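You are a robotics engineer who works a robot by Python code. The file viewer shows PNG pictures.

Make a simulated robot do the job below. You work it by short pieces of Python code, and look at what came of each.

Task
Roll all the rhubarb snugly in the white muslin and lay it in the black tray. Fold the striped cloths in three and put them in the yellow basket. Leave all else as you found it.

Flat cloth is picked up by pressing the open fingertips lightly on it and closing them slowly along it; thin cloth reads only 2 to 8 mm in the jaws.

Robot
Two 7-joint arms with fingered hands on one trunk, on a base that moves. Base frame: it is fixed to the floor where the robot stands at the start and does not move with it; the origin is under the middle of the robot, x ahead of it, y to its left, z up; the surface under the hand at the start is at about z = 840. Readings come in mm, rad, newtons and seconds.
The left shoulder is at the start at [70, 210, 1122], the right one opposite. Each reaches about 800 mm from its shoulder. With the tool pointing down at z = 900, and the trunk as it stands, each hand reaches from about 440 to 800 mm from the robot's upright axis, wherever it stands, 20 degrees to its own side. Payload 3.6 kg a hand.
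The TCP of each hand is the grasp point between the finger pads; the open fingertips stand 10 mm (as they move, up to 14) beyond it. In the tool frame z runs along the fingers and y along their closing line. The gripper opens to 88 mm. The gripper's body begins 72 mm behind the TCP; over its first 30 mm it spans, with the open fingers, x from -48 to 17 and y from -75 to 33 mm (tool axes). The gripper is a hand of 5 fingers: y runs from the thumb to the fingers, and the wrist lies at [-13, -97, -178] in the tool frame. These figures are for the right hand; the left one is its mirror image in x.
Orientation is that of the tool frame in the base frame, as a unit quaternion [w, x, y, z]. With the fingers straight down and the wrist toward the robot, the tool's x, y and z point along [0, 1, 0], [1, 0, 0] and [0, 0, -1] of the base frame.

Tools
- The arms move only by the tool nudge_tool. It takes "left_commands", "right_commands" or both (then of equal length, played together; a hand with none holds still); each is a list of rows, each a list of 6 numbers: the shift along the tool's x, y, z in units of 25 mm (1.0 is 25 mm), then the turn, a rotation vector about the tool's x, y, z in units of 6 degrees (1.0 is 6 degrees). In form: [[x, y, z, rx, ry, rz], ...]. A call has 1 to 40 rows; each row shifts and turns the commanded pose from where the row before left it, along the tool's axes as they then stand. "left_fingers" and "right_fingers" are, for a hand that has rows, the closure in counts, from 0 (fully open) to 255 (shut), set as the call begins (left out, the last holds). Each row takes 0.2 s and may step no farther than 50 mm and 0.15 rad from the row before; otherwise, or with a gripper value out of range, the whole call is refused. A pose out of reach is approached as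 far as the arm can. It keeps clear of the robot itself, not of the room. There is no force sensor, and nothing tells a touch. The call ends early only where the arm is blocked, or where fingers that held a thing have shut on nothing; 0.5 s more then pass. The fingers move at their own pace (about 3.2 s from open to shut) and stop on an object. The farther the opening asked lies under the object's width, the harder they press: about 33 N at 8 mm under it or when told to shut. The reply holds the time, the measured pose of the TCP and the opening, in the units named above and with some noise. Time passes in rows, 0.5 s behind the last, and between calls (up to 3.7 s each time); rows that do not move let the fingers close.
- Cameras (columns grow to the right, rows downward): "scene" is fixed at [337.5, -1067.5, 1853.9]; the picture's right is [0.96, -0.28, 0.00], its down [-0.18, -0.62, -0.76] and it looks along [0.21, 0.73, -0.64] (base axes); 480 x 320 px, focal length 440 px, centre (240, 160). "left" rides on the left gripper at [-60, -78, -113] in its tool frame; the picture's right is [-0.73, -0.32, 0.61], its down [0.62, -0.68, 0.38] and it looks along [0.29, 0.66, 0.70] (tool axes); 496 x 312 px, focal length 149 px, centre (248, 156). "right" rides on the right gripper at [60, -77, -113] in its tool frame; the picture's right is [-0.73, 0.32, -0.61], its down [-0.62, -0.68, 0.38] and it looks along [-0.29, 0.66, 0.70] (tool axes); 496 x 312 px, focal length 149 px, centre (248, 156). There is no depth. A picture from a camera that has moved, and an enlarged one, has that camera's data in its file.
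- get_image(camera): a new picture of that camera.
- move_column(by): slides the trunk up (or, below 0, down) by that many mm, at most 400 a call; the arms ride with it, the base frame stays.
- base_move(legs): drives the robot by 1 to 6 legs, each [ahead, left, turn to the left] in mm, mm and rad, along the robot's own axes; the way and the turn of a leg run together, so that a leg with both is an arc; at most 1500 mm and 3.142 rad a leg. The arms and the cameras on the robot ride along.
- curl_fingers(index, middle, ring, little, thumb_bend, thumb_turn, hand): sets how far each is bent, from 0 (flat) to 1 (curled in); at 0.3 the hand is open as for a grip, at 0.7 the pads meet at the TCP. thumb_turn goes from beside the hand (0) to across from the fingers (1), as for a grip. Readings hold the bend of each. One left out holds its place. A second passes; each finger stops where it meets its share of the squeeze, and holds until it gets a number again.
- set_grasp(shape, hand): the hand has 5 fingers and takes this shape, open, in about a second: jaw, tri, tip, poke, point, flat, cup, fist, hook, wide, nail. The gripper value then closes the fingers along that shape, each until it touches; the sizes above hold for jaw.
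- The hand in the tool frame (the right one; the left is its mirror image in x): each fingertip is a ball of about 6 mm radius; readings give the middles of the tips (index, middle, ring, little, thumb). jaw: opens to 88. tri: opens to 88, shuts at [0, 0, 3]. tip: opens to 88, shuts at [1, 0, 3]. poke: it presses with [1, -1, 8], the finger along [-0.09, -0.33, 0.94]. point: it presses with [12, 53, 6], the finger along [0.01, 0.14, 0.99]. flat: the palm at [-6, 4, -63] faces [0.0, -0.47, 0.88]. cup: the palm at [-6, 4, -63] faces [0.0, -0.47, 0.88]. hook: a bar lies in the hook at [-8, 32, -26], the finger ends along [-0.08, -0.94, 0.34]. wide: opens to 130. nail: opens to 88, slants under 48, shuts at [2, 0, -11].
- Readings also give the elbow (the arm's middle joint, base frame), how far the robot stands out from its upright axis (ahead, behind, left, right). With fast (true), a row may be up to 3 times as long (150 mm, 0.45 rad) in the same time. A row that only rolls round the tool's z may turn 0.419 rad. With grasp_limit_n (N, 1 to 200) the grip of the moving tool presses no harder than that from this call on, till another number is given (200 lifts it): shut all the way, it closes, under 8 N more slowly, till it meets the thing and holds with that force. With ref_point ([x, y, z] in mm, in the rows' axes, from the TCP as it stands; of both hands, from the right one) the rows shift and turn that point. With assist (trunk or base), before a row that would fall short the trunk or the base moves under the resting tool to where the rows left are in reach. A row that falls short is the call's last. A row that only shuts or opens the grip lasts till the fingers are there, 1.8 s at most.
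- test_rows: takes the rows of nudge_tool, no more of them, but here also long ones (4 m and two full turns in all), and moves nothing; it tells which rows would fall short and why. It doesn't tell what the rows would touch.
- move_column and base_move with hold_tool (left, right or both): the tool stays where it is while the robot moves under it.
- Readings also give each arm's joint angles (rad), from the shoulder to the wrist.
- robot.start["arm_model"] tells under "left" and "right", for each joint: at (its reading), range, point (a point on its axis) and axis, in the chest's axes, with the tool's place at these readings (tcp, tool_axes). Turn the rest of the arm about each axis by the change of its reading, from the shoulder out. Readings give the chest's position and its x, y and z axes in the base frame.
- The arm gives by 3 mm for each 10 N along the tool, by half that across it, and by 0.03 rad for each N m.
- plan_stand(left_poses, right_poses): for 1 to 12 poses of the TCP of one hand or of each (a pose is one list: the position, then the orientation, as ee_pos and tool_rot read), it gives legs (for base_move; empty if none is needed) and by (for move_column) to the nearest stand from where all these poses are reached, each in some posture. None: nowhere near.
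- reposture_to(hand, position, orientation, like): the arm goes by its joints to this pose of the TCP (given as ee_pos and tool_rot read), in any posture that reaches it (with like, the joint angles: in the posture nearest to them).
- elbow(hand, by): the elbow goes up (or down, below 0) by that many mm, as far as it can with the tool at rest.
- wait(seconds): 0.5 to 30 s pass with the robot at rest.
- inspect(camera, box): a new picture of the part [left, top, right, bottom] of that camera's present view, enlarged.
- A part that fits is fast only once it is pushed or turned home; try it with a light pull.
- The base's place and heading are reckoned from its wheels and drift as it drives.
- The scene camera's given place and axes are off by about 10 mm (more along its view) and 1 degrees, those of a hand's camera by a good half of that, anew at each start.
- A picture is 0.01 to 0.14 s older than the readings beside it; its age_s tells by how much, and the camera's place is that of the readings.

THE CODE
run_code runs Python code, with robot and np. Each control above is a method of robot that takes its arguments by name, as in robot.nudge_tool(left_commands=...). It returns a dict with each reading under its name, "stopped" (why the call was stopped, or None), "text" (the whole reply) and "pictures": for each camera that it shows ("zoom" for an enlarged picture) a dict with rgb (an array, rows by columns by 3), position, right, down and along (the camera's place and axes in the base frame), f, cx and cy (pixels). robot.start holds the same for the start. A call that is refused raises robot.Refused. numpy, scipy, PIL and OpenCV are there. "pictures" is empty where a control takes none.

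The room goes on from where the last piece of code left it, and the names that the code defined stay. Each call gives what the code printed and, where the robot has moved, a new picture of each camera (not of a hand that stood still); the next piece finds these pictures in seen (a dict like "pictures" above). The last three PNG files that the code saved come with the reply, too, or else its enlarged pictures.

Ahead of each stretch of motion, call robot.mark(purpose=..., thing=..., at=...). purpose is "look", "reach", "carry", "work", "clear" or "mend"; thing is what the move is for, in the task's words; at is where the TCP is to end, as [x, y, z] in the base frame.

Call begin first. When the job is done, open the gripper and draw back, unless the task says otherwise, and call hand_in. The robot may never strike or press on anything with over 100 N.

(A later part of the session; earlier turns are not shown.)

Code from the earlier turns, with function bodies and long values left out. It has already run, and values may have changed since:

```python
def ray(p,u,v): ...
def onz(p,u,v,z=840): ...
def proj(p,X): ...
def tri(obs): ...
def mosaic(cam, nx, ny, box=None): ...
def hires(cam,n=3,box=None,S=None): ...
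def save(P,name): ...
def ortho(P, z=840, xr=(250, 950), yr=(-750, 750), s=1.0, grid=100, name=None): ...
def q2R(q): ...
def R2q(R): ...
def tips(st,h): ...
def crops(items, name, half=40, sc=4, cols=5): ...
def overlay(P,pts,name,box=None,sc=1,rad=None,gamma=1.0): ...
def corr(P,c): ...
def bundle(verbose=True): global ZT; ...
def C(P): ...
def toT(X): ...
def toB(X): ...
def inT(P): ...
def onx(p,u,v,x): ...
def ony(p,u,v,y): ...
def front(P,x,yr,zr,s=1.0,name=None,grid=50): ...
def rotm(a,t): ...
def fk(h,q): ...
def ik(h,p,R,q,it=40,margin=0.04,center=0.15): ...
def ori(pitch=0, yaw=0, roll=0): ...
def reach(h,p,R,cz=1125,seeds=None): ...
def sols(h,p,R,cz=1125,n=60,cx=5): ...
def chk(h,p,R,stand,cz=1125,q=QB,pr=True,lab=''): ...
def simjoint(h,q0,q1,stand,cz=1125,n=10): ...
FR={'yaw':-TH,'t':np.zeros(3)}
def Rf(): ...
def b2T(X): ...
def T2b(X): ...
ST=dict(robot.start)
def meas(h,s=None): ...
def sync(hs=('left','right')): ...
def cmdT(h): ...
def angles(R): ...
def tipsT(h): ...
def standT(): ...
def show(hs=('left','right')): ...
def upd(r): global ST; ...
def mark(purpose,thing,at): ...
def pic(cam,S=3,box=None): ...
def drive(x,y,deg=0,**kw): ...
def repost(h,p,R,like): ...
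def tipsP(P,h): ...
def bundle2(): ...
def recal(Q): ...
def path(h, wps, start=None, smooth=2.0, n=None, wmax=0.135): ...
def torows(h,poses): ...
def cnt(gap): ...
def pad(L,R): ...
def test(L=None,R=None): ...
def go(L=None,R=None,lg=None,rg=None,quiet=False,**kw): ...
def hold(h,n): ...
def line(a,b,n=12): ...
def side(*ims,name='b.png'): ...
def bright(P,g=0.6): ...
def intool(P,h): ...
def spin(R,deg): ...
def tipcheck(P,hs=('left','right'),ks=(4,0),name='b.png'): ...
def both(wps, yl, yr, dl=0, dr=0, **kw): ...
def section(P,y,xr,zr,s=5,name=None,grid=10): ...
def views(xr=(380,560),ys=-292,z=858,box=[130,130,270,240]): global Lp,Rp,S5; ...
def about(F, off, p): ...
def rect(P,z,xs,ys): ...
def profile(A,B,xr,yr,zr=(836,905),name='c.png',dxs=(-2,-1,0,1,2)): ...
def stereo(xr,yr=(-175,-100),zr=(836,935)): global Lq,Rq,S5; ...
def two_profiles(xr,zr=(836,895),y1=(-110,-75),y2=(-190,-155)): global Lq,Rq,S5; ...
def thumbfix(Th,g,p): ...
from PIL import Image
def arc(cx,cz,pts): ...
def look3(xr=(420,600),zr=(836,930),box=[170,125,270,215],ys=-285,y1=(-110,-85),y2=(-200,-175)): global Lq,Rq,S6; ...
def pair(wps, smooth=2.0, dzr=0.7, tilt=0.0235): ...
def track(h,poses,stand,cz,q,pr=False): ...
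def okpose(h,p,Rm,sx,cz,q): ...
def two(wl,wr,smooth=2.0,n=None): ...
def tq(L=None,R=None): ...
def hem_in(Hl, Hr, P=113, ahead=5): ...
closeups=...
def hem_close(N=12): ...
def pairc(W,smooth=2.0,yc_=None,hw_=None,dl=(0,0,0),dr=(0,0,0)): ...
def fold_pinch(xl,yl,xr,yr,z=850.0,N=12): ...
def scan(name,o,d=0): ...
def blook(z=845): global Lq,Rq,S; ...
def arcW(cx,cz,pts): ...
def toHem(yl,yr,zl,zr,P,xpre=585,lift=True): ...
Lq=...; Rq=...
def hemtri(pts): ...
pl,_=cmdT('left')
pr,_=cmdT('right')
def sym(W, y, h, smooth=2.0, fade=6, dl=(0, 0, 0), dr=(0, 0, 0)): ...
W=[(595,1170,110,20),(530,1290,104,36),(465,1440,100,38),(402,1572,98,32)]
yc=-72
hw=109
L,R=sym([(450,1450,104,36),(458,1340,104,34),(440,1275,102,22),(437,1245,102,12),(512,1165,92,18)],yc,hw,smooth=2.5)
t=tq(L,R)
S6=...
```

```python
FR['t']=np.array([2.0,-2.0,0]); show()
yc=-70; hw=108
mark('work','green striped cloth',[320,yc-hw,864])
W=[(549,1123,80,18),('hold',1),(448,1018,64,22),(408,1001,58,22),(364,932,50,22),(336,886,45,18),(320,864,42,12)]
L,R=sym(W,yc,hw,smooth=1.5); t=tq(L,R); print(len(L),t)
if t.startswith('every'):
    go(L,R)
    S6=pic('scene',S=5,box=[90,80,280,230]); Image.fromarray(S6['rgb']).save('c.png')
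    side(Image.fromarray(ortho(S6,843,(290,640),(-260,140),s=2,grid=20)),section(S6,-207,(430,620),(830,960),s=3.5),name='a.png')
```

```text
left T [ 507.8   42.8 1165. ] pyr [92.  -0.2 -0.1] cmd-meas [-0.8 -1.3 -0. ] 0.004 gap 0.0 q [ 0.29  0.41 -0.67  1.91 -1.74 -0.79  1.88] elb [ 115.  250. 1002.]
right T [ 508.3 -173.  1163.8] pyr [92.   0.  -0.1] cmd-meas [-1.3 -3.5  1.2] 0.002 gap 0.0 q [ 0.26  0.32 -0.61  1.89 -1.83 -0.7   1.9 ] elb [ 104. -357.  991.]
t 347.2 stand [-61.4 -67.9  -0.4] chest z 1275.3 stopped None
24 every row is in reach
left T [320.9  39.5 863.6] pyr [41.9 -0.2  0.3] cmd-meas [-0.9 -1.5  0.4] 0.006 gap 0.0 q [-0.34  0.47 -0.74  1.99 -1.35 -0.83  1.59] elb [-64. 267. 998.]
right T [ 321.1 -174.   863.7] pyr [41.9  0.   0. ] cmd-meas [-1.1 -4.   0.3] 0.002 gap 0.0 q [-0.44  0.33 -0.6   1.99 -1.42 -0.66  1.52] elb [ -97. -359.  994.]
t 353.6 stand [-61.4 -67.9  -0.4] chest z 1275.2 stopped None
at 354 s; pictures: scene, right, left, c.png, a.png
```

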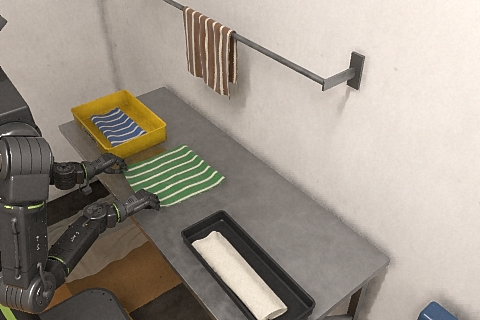

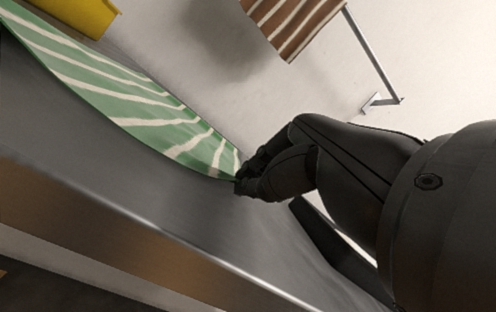

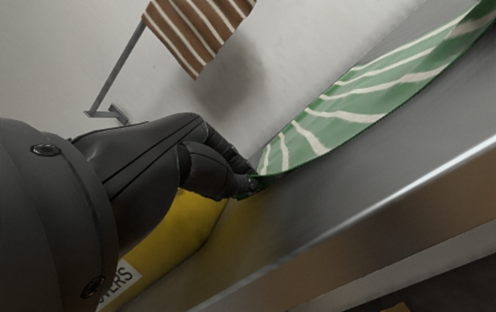

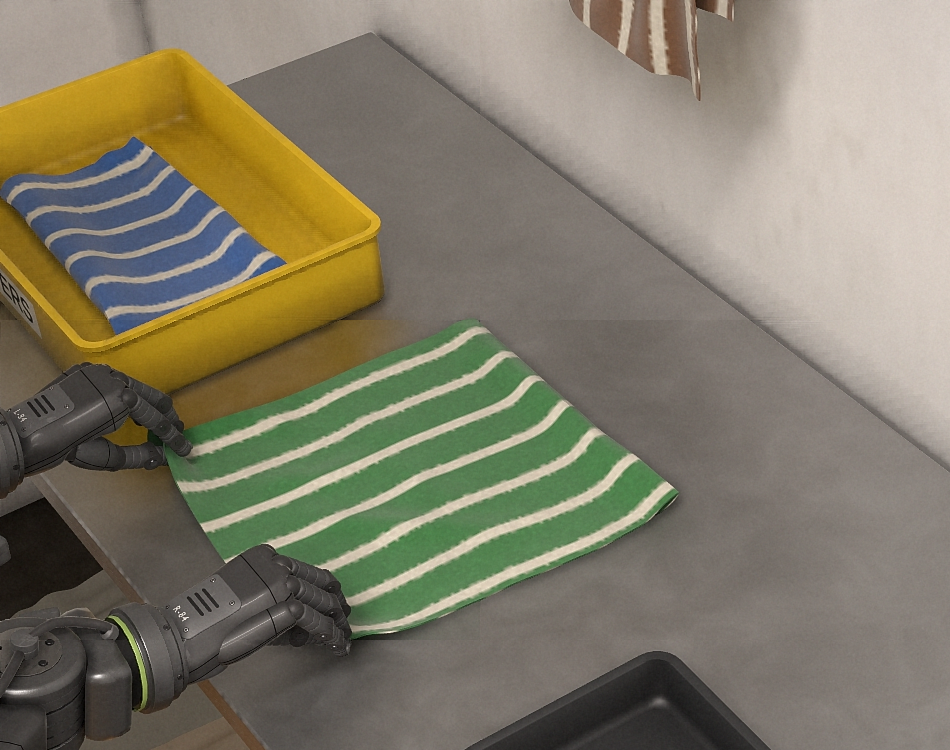

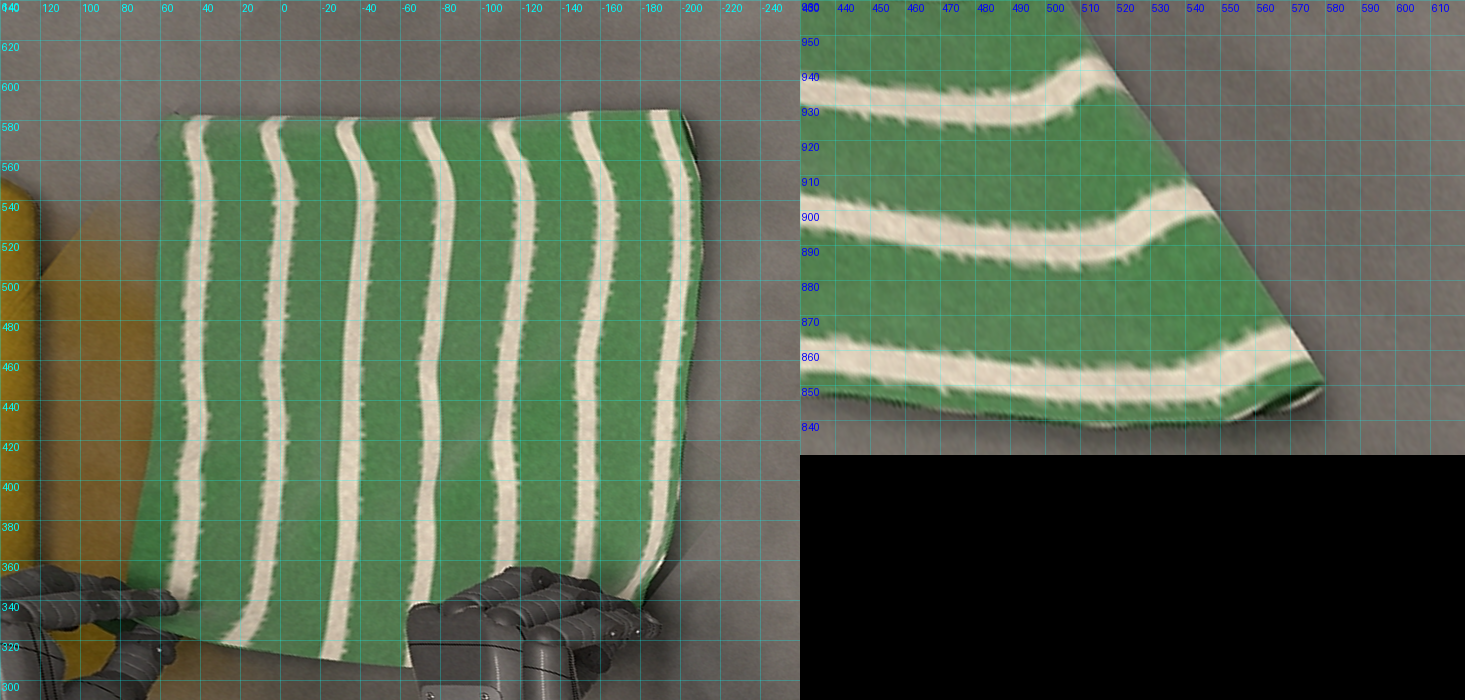

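```python
def release_to_fold(x0,xf,ycf,name):
    L,R=sym([(x0-3,865,42,1),(x0-22,866,42,10),(x0-14,905,38,22)],yc,hw,smooth=1,fade=1)
    L2=path('left',[([425,ycf+104,915],ori(22),40),([xf-3,ycf+102.5,884],ori(0.5),36)],start=L[-1],smooth=2.5)
    R2=path('right',[([425,ycf-104,915],ori(22),40),([xf-3,ycf-102.5,884],ori(0.5),36)],start=R[-1],smooth=2.5,n=len(L2))
    t=tq(L+L2,R+R2); print(len(L),len(L2),len(R2),t)
    if not t.startswith('every'): return False
    global Lq,Rq,S6
    mark('clear',name,[x0-22,yc-hw,866])
    go(L[:6],R[:6],lg=28,rg=28,quiet=True)
    mark('reach',name,[xf-10,ycf-102.5,850])
    go(L[6:]+L2,R[6:]+R2)
    Lq=pic('left',S=4); Rq=pic('right',S=4)
    side(Image.fromarray(ortho(Lq,850,(480,640),(-240,90),s=2.2,grid=20)),Image.fromarray(ortho(Rq,850,(480,640),(-240,90),s=2.2,grid=20)),name='a.png')
    S6=pic('scene',S=4,box=[60,70,290,230]); Image.fromarray(S6['rgb']).save('c.png')
    profile(Lq,Rq,(520,620),(-100,-60),(834,875),name='b.png',dxs=(-1,0,1))
release_to_fold(320,579,-73,'green striped cloth')
```

```text
8 10 10 every row is in reach
left T [577.4  30.8 884.4] pyr [ 0.3 -0.2  0.1] cmd-meas [-1.4 -1.3 -0.4] 0.005 gap 28.3 q [ 0.68  0.21 -0.68  1.25  0.19 -1.14  0.61] elb [ 217.  188. 1049.]
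right T [ 577.3 -172.   883. ] pyr [0.4 0.2 0. ] cmd-meas [-1.3 -3.5  1. ] 0.004 gap 29.0 q [ 0.67  0.19 -0.66  1.23  0.18 -1.13  0.59] elb [ 214. -317. 1048.]
t 359.7 stand [-61.5 -67.8  -0.4] chest z 1275.8 stopped None
max corr 0.9665695
at 360 s; pictures: scene, right, left, a.png, c.png, b.png
```

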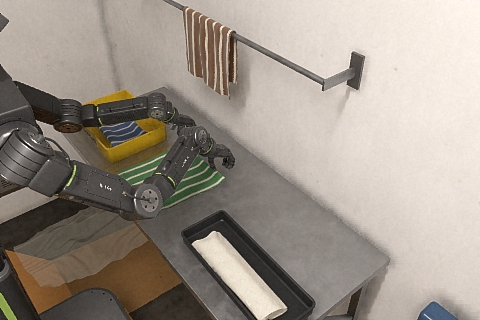

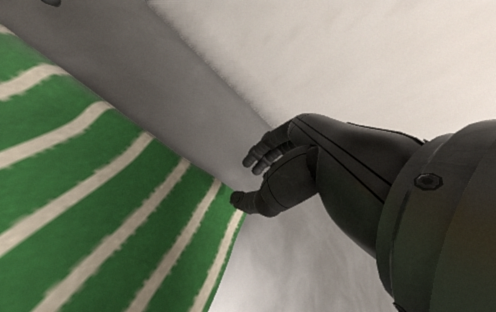

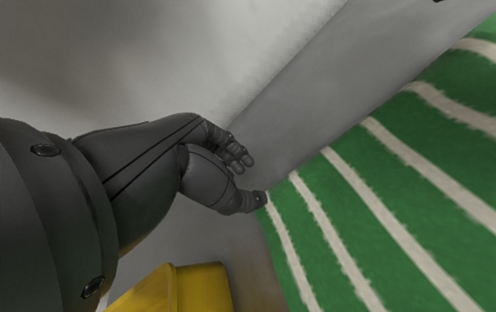

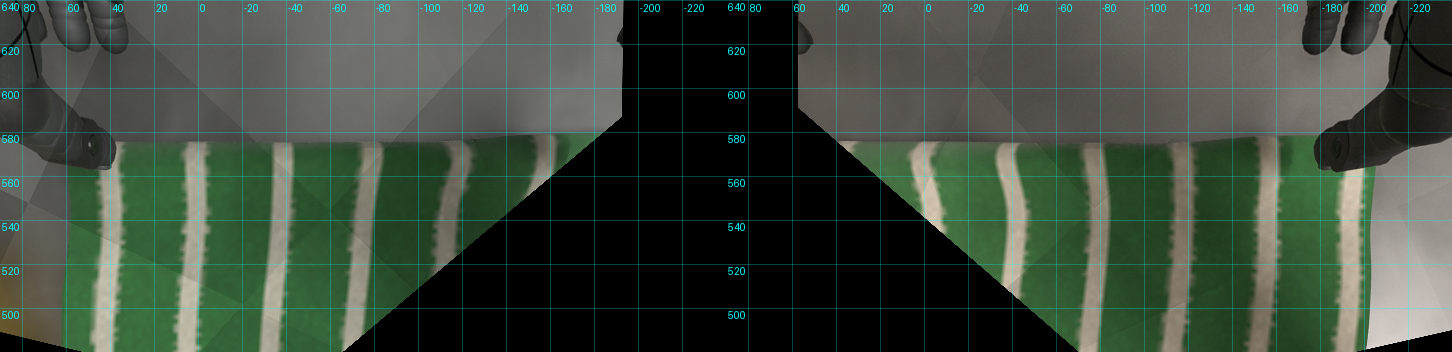

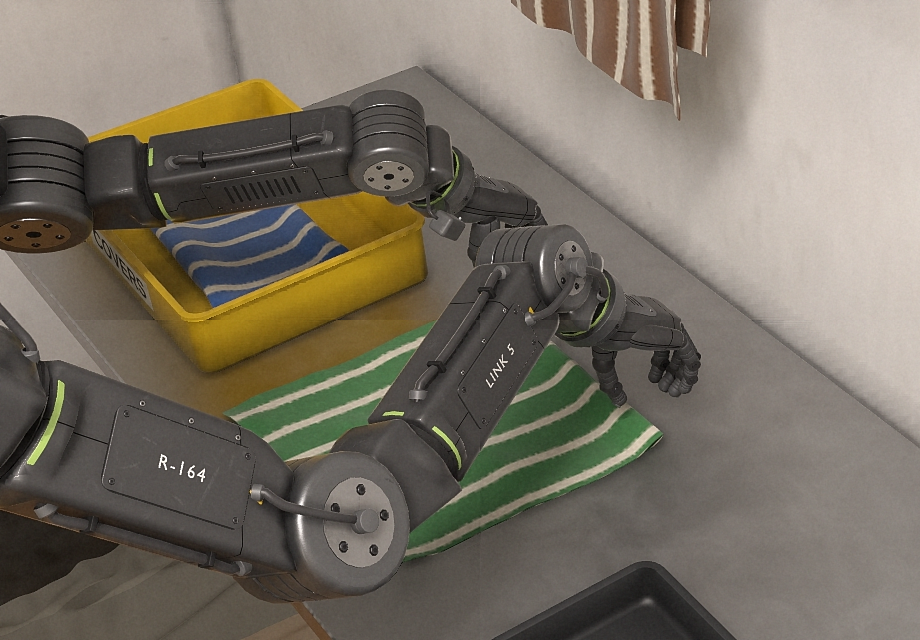

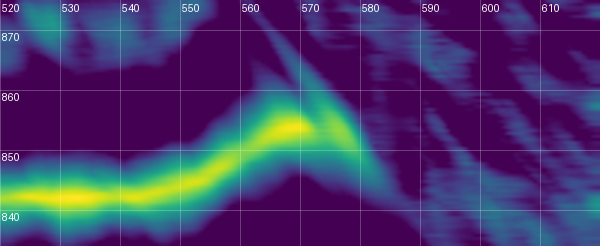

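```python
sync()
fold_pinch(574,30,577,-175,z=850.4)
mark('carry','green striped cloth',[470,192,1205])
yc=-72.5; hw=102.5
L,R=sym([(535,915,8,20)],yc,hw)
go(L,R,quiet=True); closeups()
S6=pic('scene',S=6,box=[140,110,260,220]); Image.fromarray(S6['rgb']).save('c.png')
```

```text
left T [569.9  30.2 851.4] pyr [ 0.8  0.2 -0.2] cmd-meas [ 0.1 -0.2 -1.3] 0.007 gap 28.3 q [ 0.63  0.2  -0.69  1.2   0.15 -1.05  0.64] elb [ 207.  185. 1040.]
right T [ 572.6 -174.4  850.6] pyr [ 0.3 -0.4  0.1] cmd-meas [ 0.4 -0.6  0.3] 0.007 gap 29.0 q [ 0.64  0.17 -0.67  1.16  0.14 -1.05  0.6 ] elb [ 207. -313. 1042.]
t 361.2 stand [-61.4 -67.9  -0.4] chest z 1275.9 stopped None
[[590.0, 24.9, 848.6], [590.4, 39.4, 848.4], [548.1, 29.8, 848.0]] [[592.1, -168.9, 847.8], [592.7, -183.1, 847.7], [551.5, -173.9, 848.7]]
left T [560.3  28.9 852. ] pyr [ 0.9  0.2 -0.2] cmd-meas [-0.3  1.1 -1.9] 0.009 gap 0.0 q [ 0.6   0.21 -0.69  1.25  0.14 -1.07  0.65] elb [ 200.  188. 1035.]
right T [ 562.9 -174.8  851.1] pyr [ 0.3 -0.4  0.1] cmd-meas [ 0.1 -0.2 -0.2] 0.007 gap 0.0 q [ 0.61  0.19 -0.67  1.22  0.14 -1.07  0.61] elb [ 200. -317. 1036.]
t 363.1 stand [-61.4 -67.9  -0.4] chest z 1275.8 stopped None
[[-5.2, 4.3, 3.9], [10.2, 2.8, 4.4], [23.3, -1.7, -0.4], [36.2, 0.0, -9.9], [1.2, -8.5, 3.2]] [[6.5, 2.2, 3.2], [-8.3, 0.7, 4.0], [-23.7, -1.0, -0.2], [-35.8, -0.3, -9.8], [0.1, -9.8, 3.4]]
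at 365 s; pictures: scene, right, left, b.png, c.png
```

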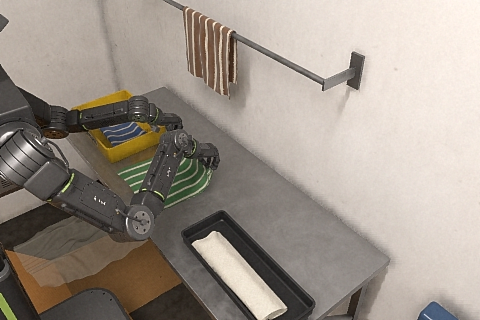

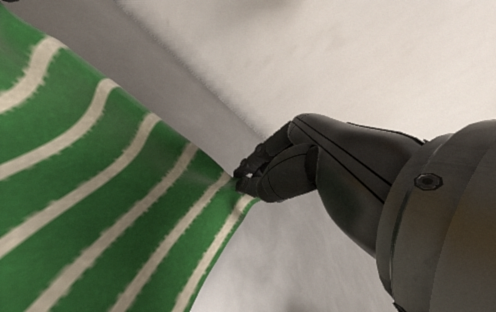

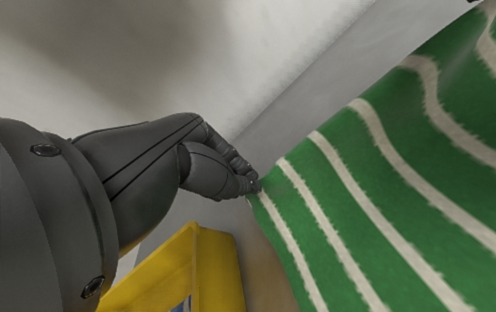

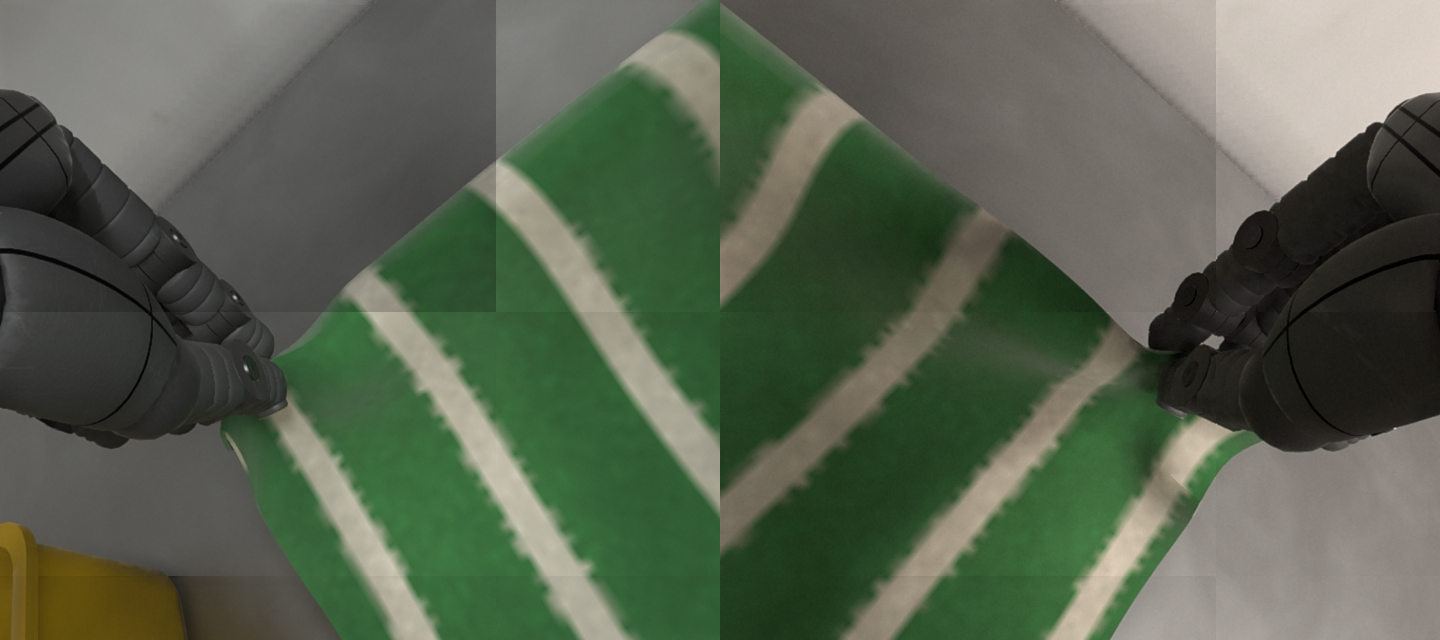

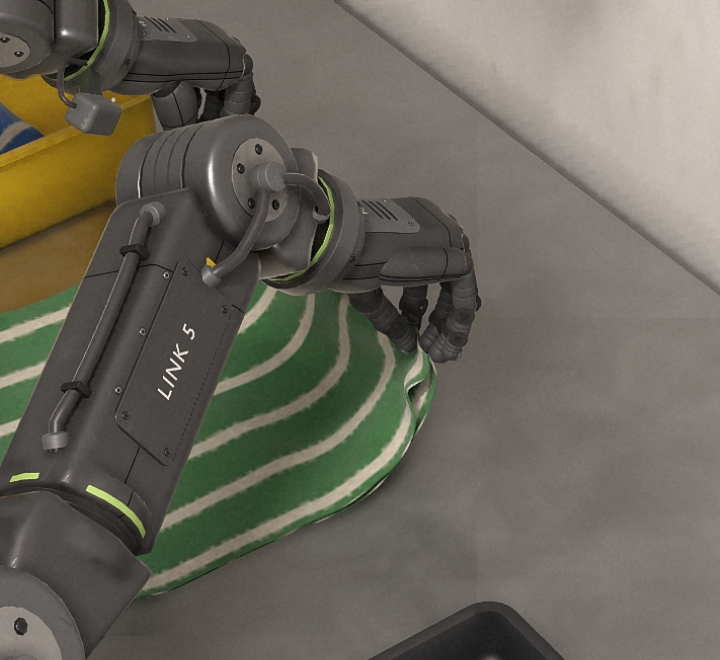

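```python
L,R=sym([(466,1010,35,32),(440,1110,60,30),(470,1205,75,28)],yc,hw,smooth=2.5)
t=tq(L,R); print(len(L),t)
if t.startswith('every'):
    go(L,R)
    S=pic('scene',S=6,box=[130,60,230,180]); Image.fromarray(S['rgb']).save('b.png')
    section(S,-205,(420,560),(920,1230),s=2.6,grid=20,name='a.png')
    drive(-72,290,0.0); FR['t']=np.array([7.0,-6.5,0]); show()
    S=pic('scene',S=6,box=[20,0,220,170]); Image.fromarray(S['rgb']).save('c.png')
```

```text
14 every row is in reach
left T [ 468.3   29.8 1204.2] pyr [75.2  0.1 -0.1] cmd-meas [1.7 0.2 0.8] 0.004 gap 0.0 q [ 0.32  0.44 -0.69  2.29 -0.98 -0.93  1.11] elb [ 122.  256. 1008.]
right T [ 469.3 -175.1 1204.9] pyr [75.  -0.2  0.2] cmd-meas [0.7 0.1 0.1] 0.005 gap 0.0 q [ 0.3   0.39 -0.64  2.29 -0.95 -0.88  1.05] elb [ 113. -378. 1002.]
t 368.3 stand [-61.5 -67.8  -0.4] chest z 1276.2 stopped None
left T [ 465.4  382.2 1203.6] pyr [75.2  0.4 -0.2] cmd-meas [0. 0. 0.] 0.000 gap 0.0 q [ 0.32  0.41 -0.72  2.31 -1.   -0.95  1.07] elb [ 118.  595. 1005.]
right T [ 467.6  177.1 1205.4] pyr [75. -0.  0.] cmd-meas [0. 0. 0.] 0.000 gap 0.0 q [ 0.26  0.43 -0.62  2.34 -0.94 -0.87  1.07] elb [ 101.  -42. 1003.]
t 372.2 stand [-64.4 282.6  -0.3] chest z 1277.3 stopped None
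at 374 s; pictures: scene, right, left, b.png, a.png, c.png
```

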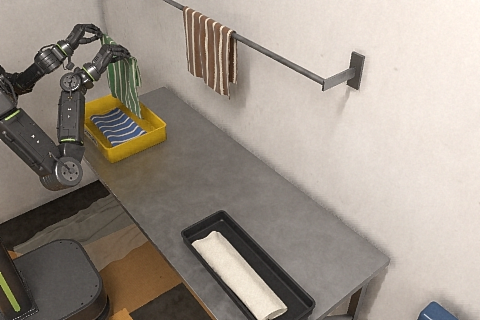

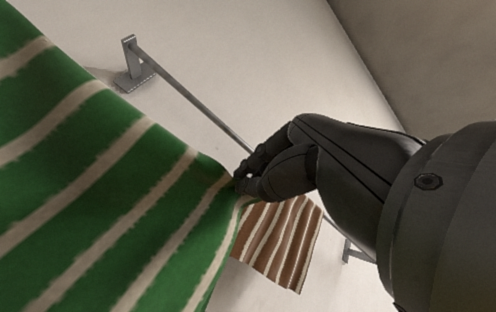

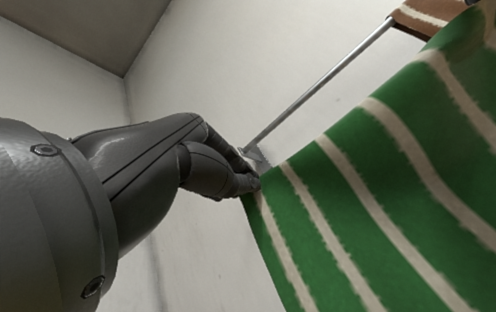

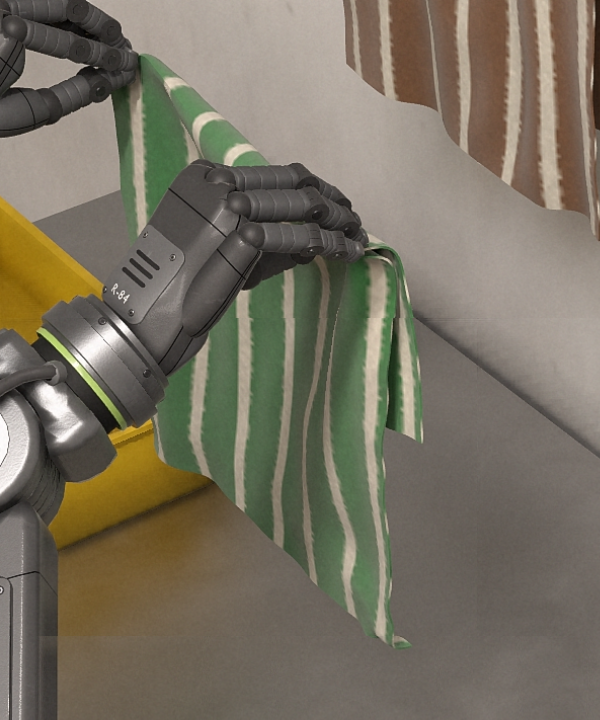

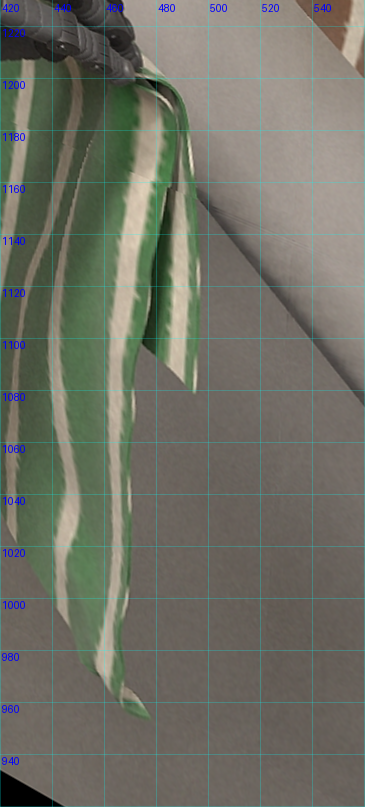

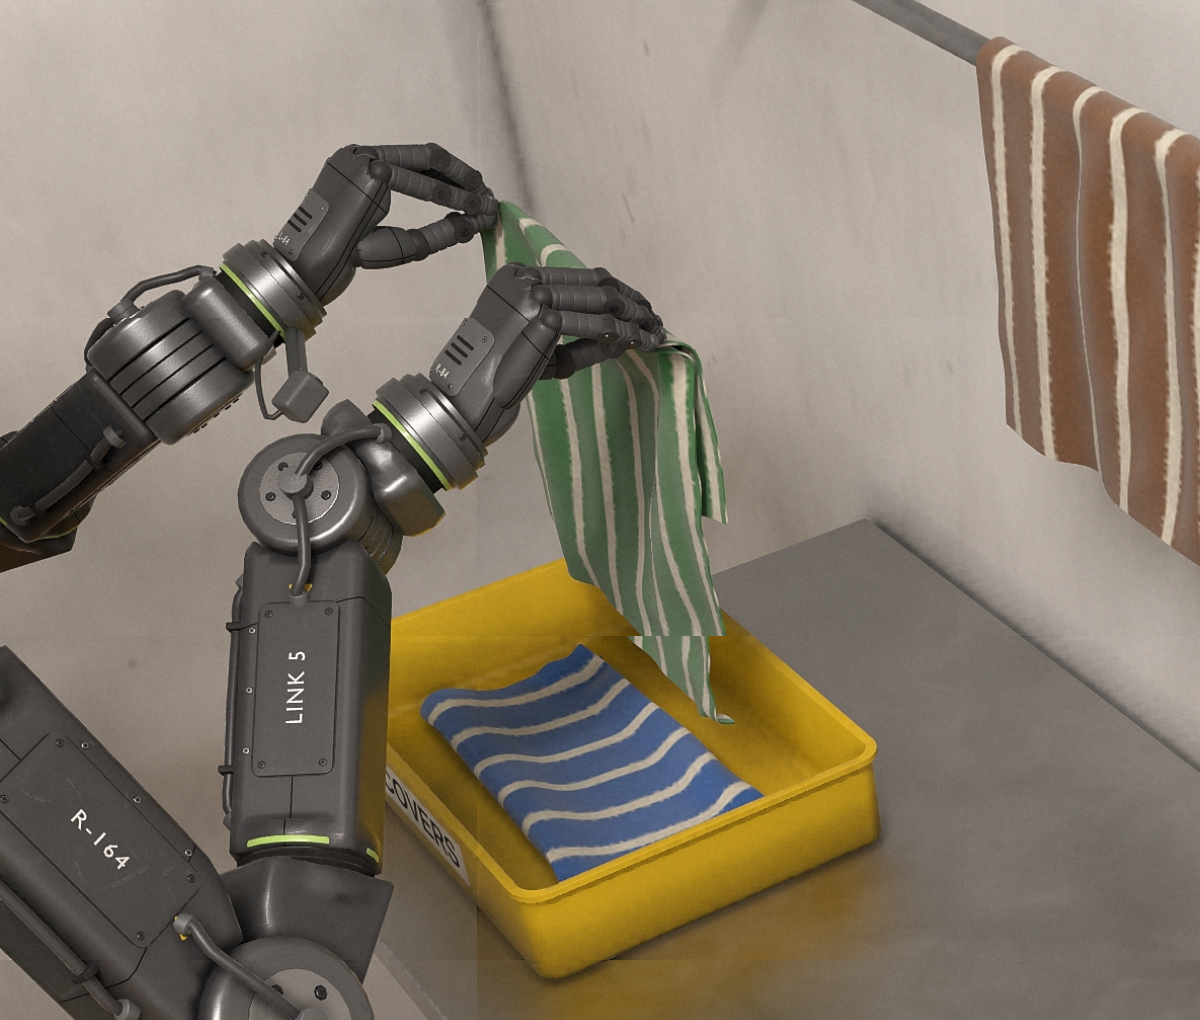

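```python
Sx=pic('scene',S=6,box=[60,10,150,80]); tipcheck(Sx,hs=('left',),ks=(0,),name='t1.png'); tipcheck(Sx,hs=('right',),ks=(3,),name='t2.png')
side(Image.open('t1.png'),Image.open('t2.png'),name='b.png')
yc=291
mark('work','green striped cloth',[385,yc-hw,1003])
L,R=sym([(484,1150,64,20),(486,1108,52,12),(385,1003,30,19)],yc,hw,smooth=1.5)
t=tq(L,R); print(len(L),t)
```

```text
left 0 244.4 146.8
right 3 411.6 284.9
16 every row is in reach
at 376 s; pictures: scene, t1.png, t2.png, b.png
```

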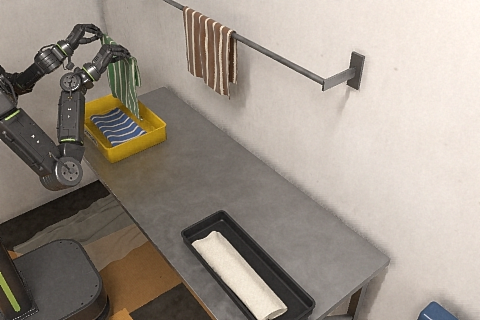

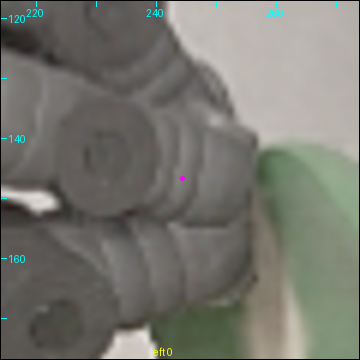

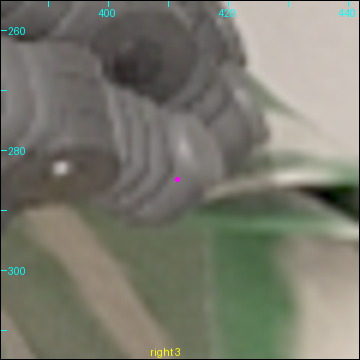

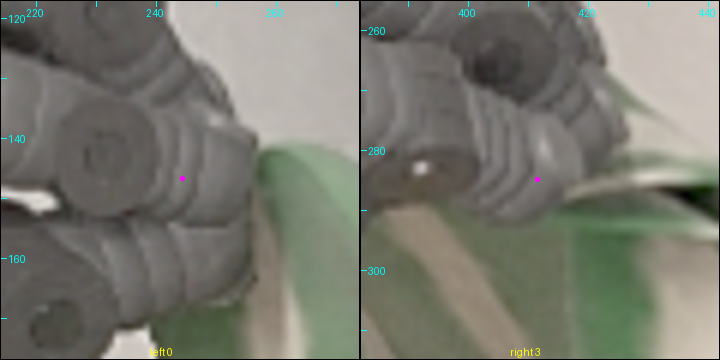

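```python
go(L,R)
blook(852)
ortho(S,856,(320,560),(110,470),s=2.6,grid=20,name='b.png')
```

```text
left T [ 384.4  391.3 1003.5] pyr [30.   0.  -0.4] cmd-meas [ 0.6  2.2 -0.5] 0.007 gap 0.0 q [ 0.    0.42 -0.68  2.4  -0.51 -1.28  0.8 ] elb [ 29. 599. 985.]
right T [ 384.1  186.9 1003.5] pyr [29.9  0.2 -0. ] cmd-meas [ 0.9  1.6 -0.5] 0.004 gap 0.0 q [-0.04  0.38 -0.62  2.4  -0.49 -1.23  0.74] elb [ 13. -26. 981.]
t 380.6 stand [-64.4 282.6  -0.3] chest z 1277.3 stopped None
at 381 s; pictures: scene, right, left, c.png, a.png, b.png
```

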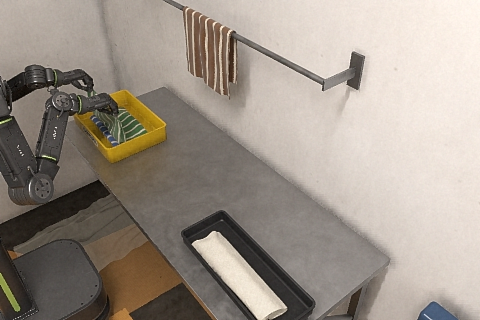

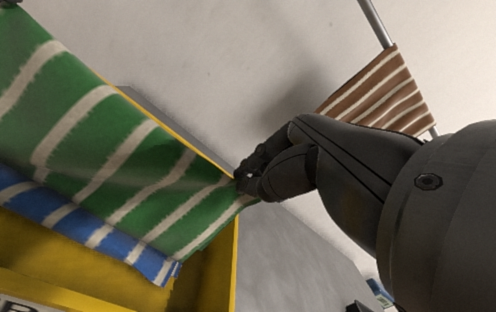

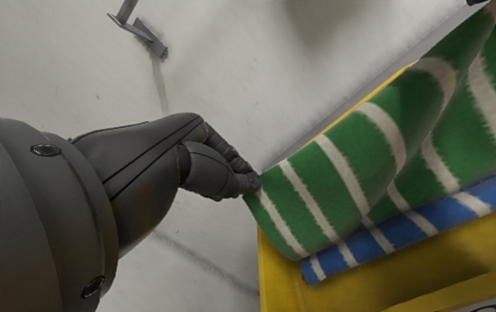

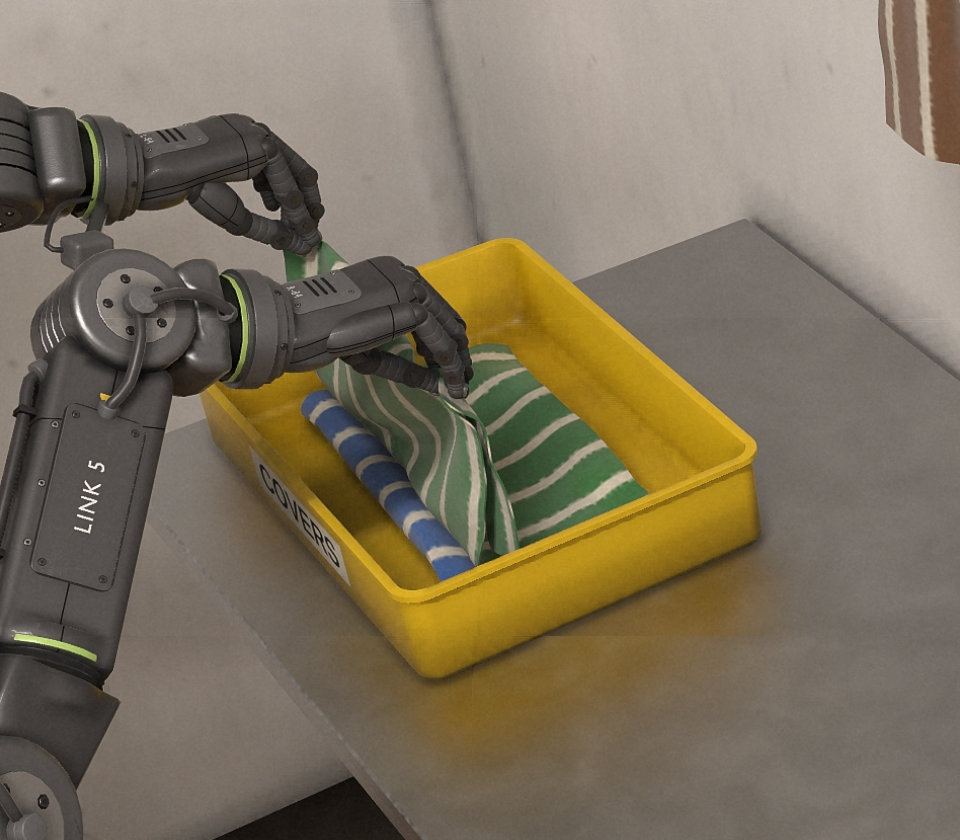

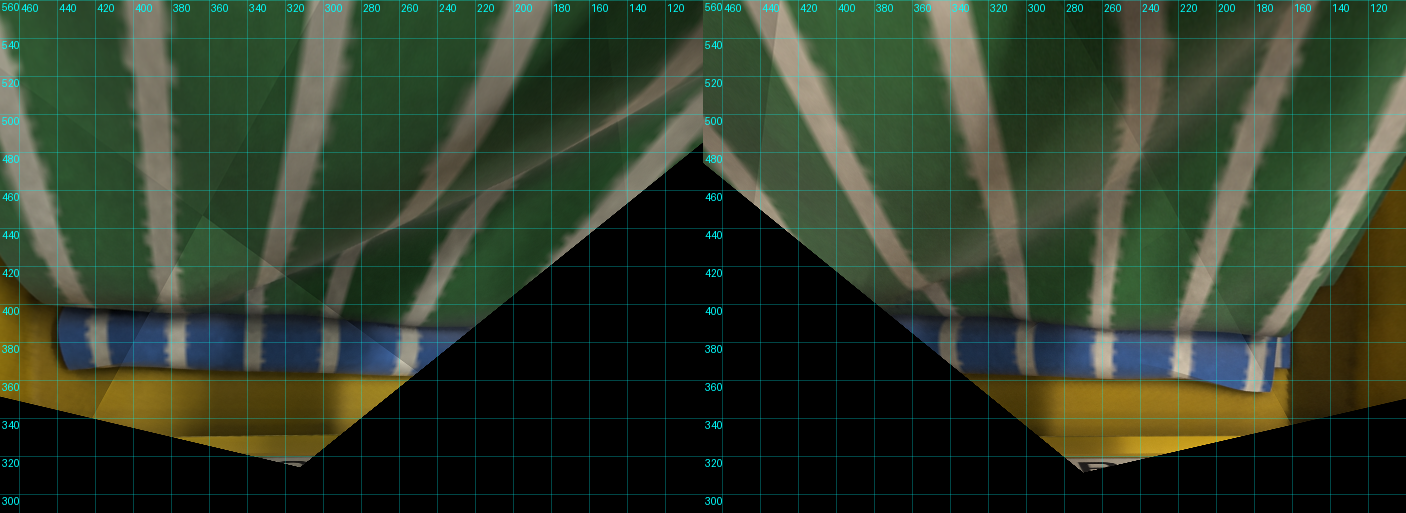

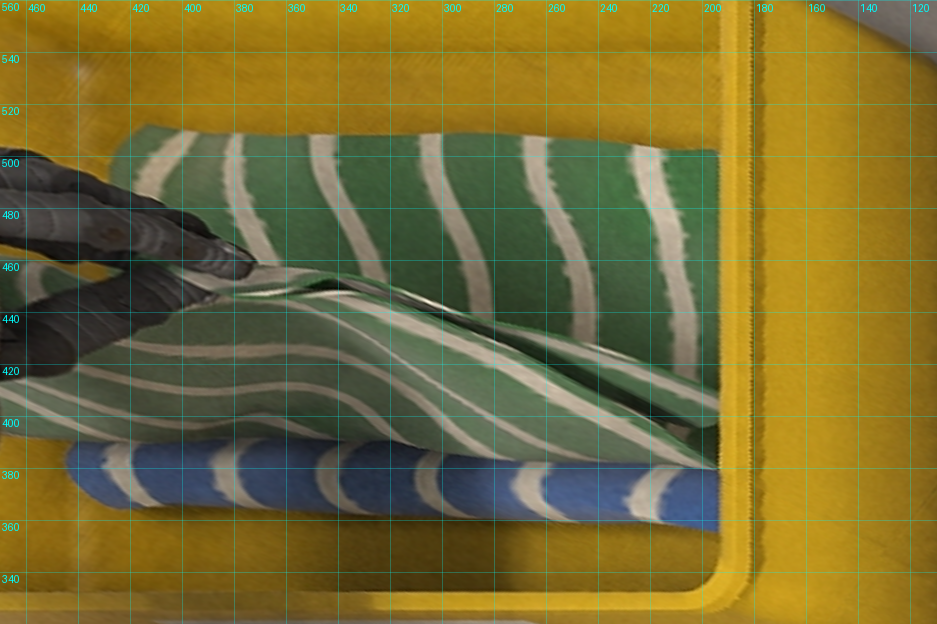

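```python
yc=297
Wb=[(368,989,26,12),(367,982,24,7)]
Wf=arcW(368,862,[(75,116,20,14),(55,115,12,16)])
L,R=sym(Wb+Wf,yc,hw,smooth=1.5,fade=4); t=tq(L,R); print(len(L),t)
if t.startswith('every'):
    go(L,R); blook(858)
```

```text
10 every row is in reach
left T [433.3 396.8 957.2] pyr [12.4  0.3 -0.2] cmd-meas [ 0.6  2.7 -1. ] 0.008 gap 0.0 q [ 0.16  0.26 -0.51  2.15 -0.16 -1.41  0.58] elb [ 77. 557. 980.]
right T [432.8 192.3 956.8] pyr [12.2  0.3  0.1] cmd-meas [ 1.2  2.2 -0.6] 0.006 gap 0.0 q [ 0.16  0.24 -0.52  2.13 -0.16 -1.4   0.57] elb [ 75.  12. 979.]
t 383.7 stand [-64.4 282.6  -0.3] chest z 1277.0 stopped None
at 384 s; pictures: scene, right, left, c.png, b.png, a.png
```

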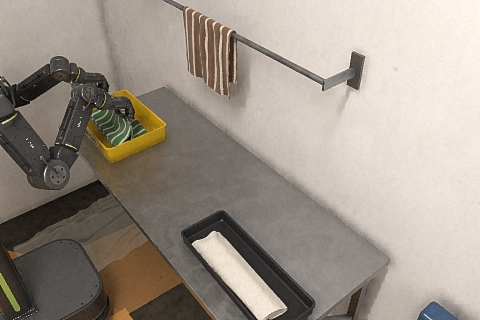

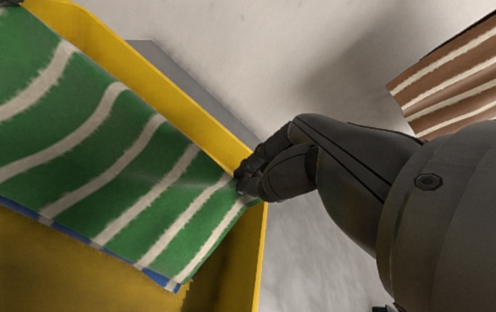

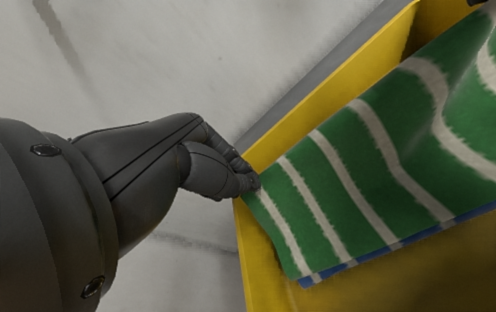

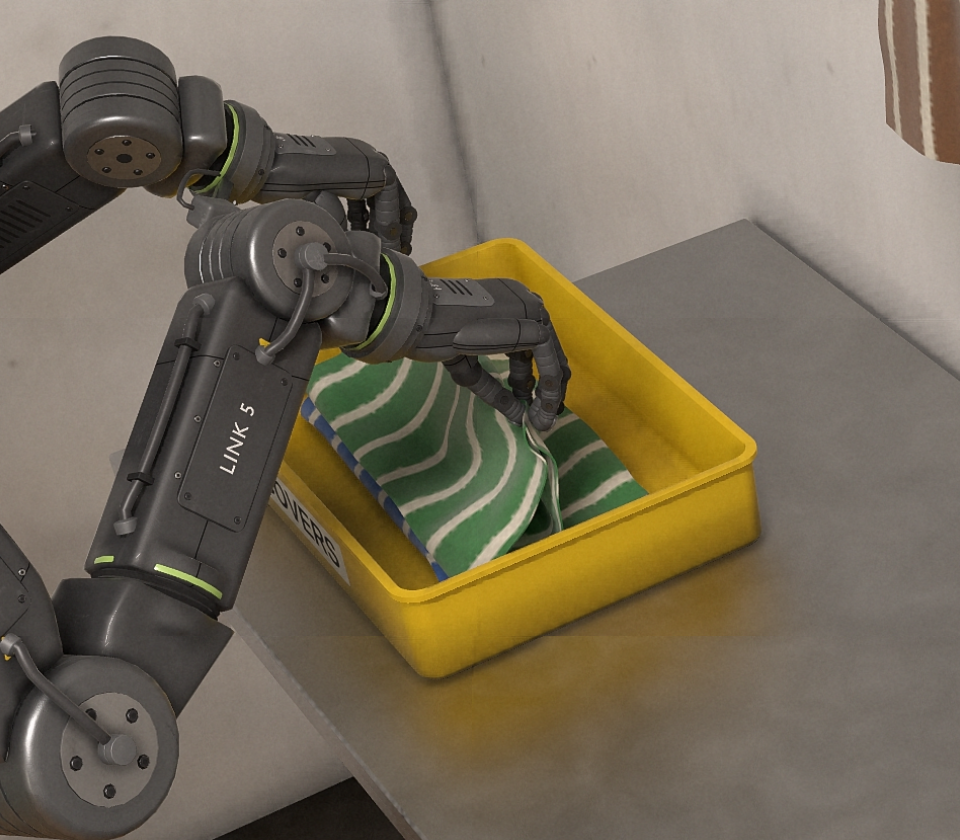

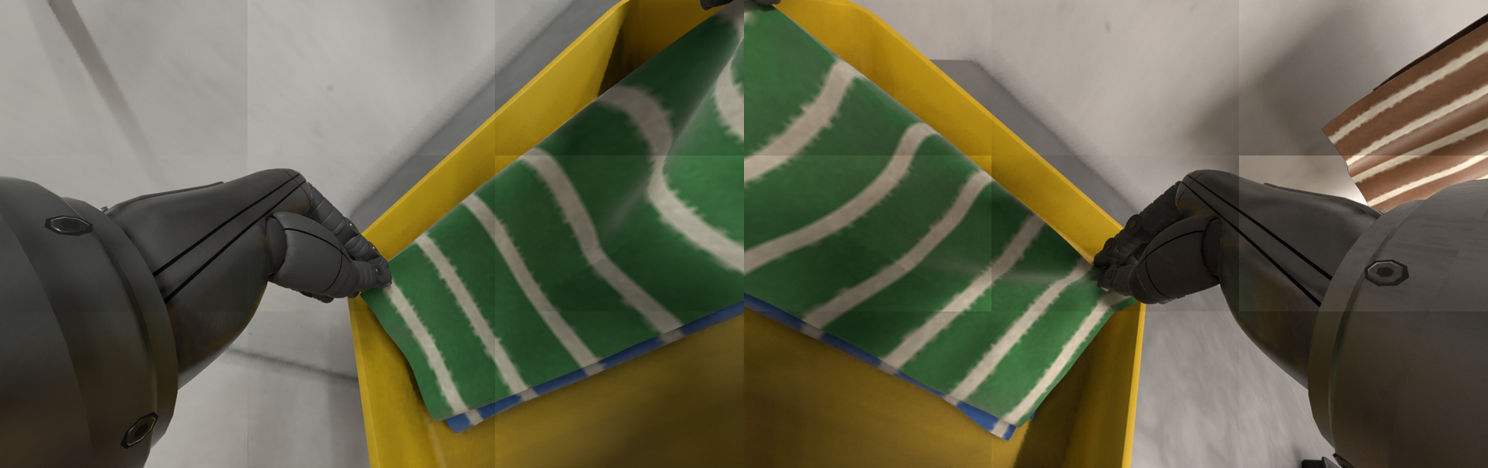

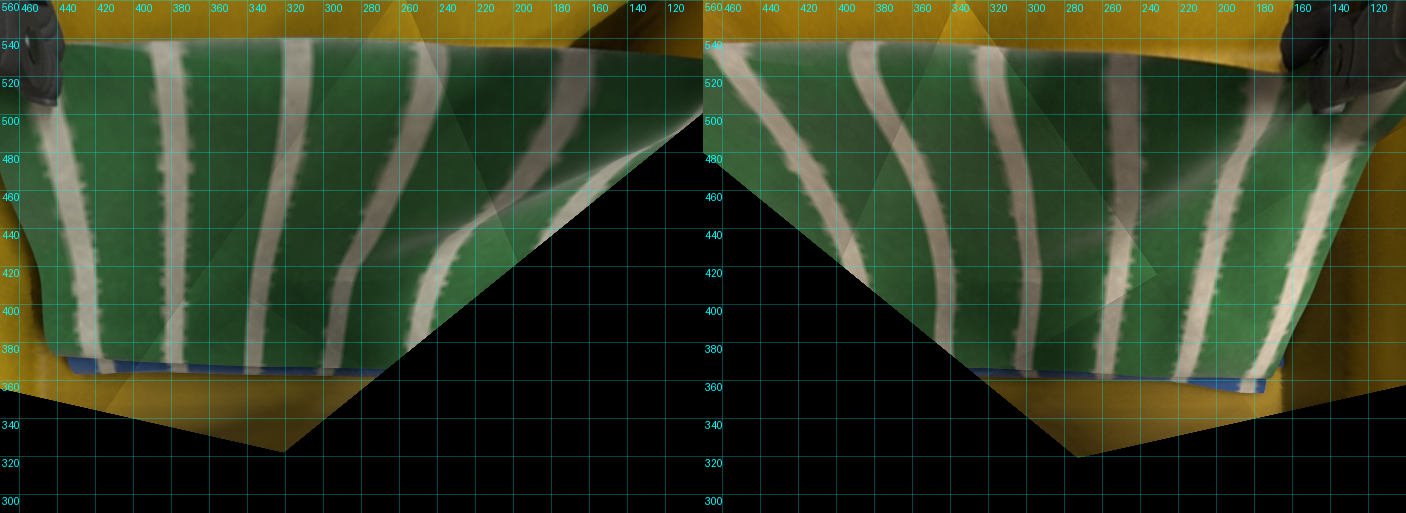

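```python
Sz=pic('scene',S=6,box=[100,105,150,150])
side(Image.fromarray(Sz['rgb']).resize((750,675),Image.BICUBIC),section(Sz,165,(350,500),(840,980),s=4.5),name='a.png')
A=pic('left',S=6,box=[215,170,345,312]); B=pic('right',S=6,box=[150,170,280,312])
side(Image.fromarray((255*(A['rgb']/255.)**0.6).astype(np.uint8)),Image.fromarray((255*(B['rgb']/255.)**0.6).astype(np.uint8)),name='b.png')
```

```text
at 384 s; pictures: a.png, b.png
```

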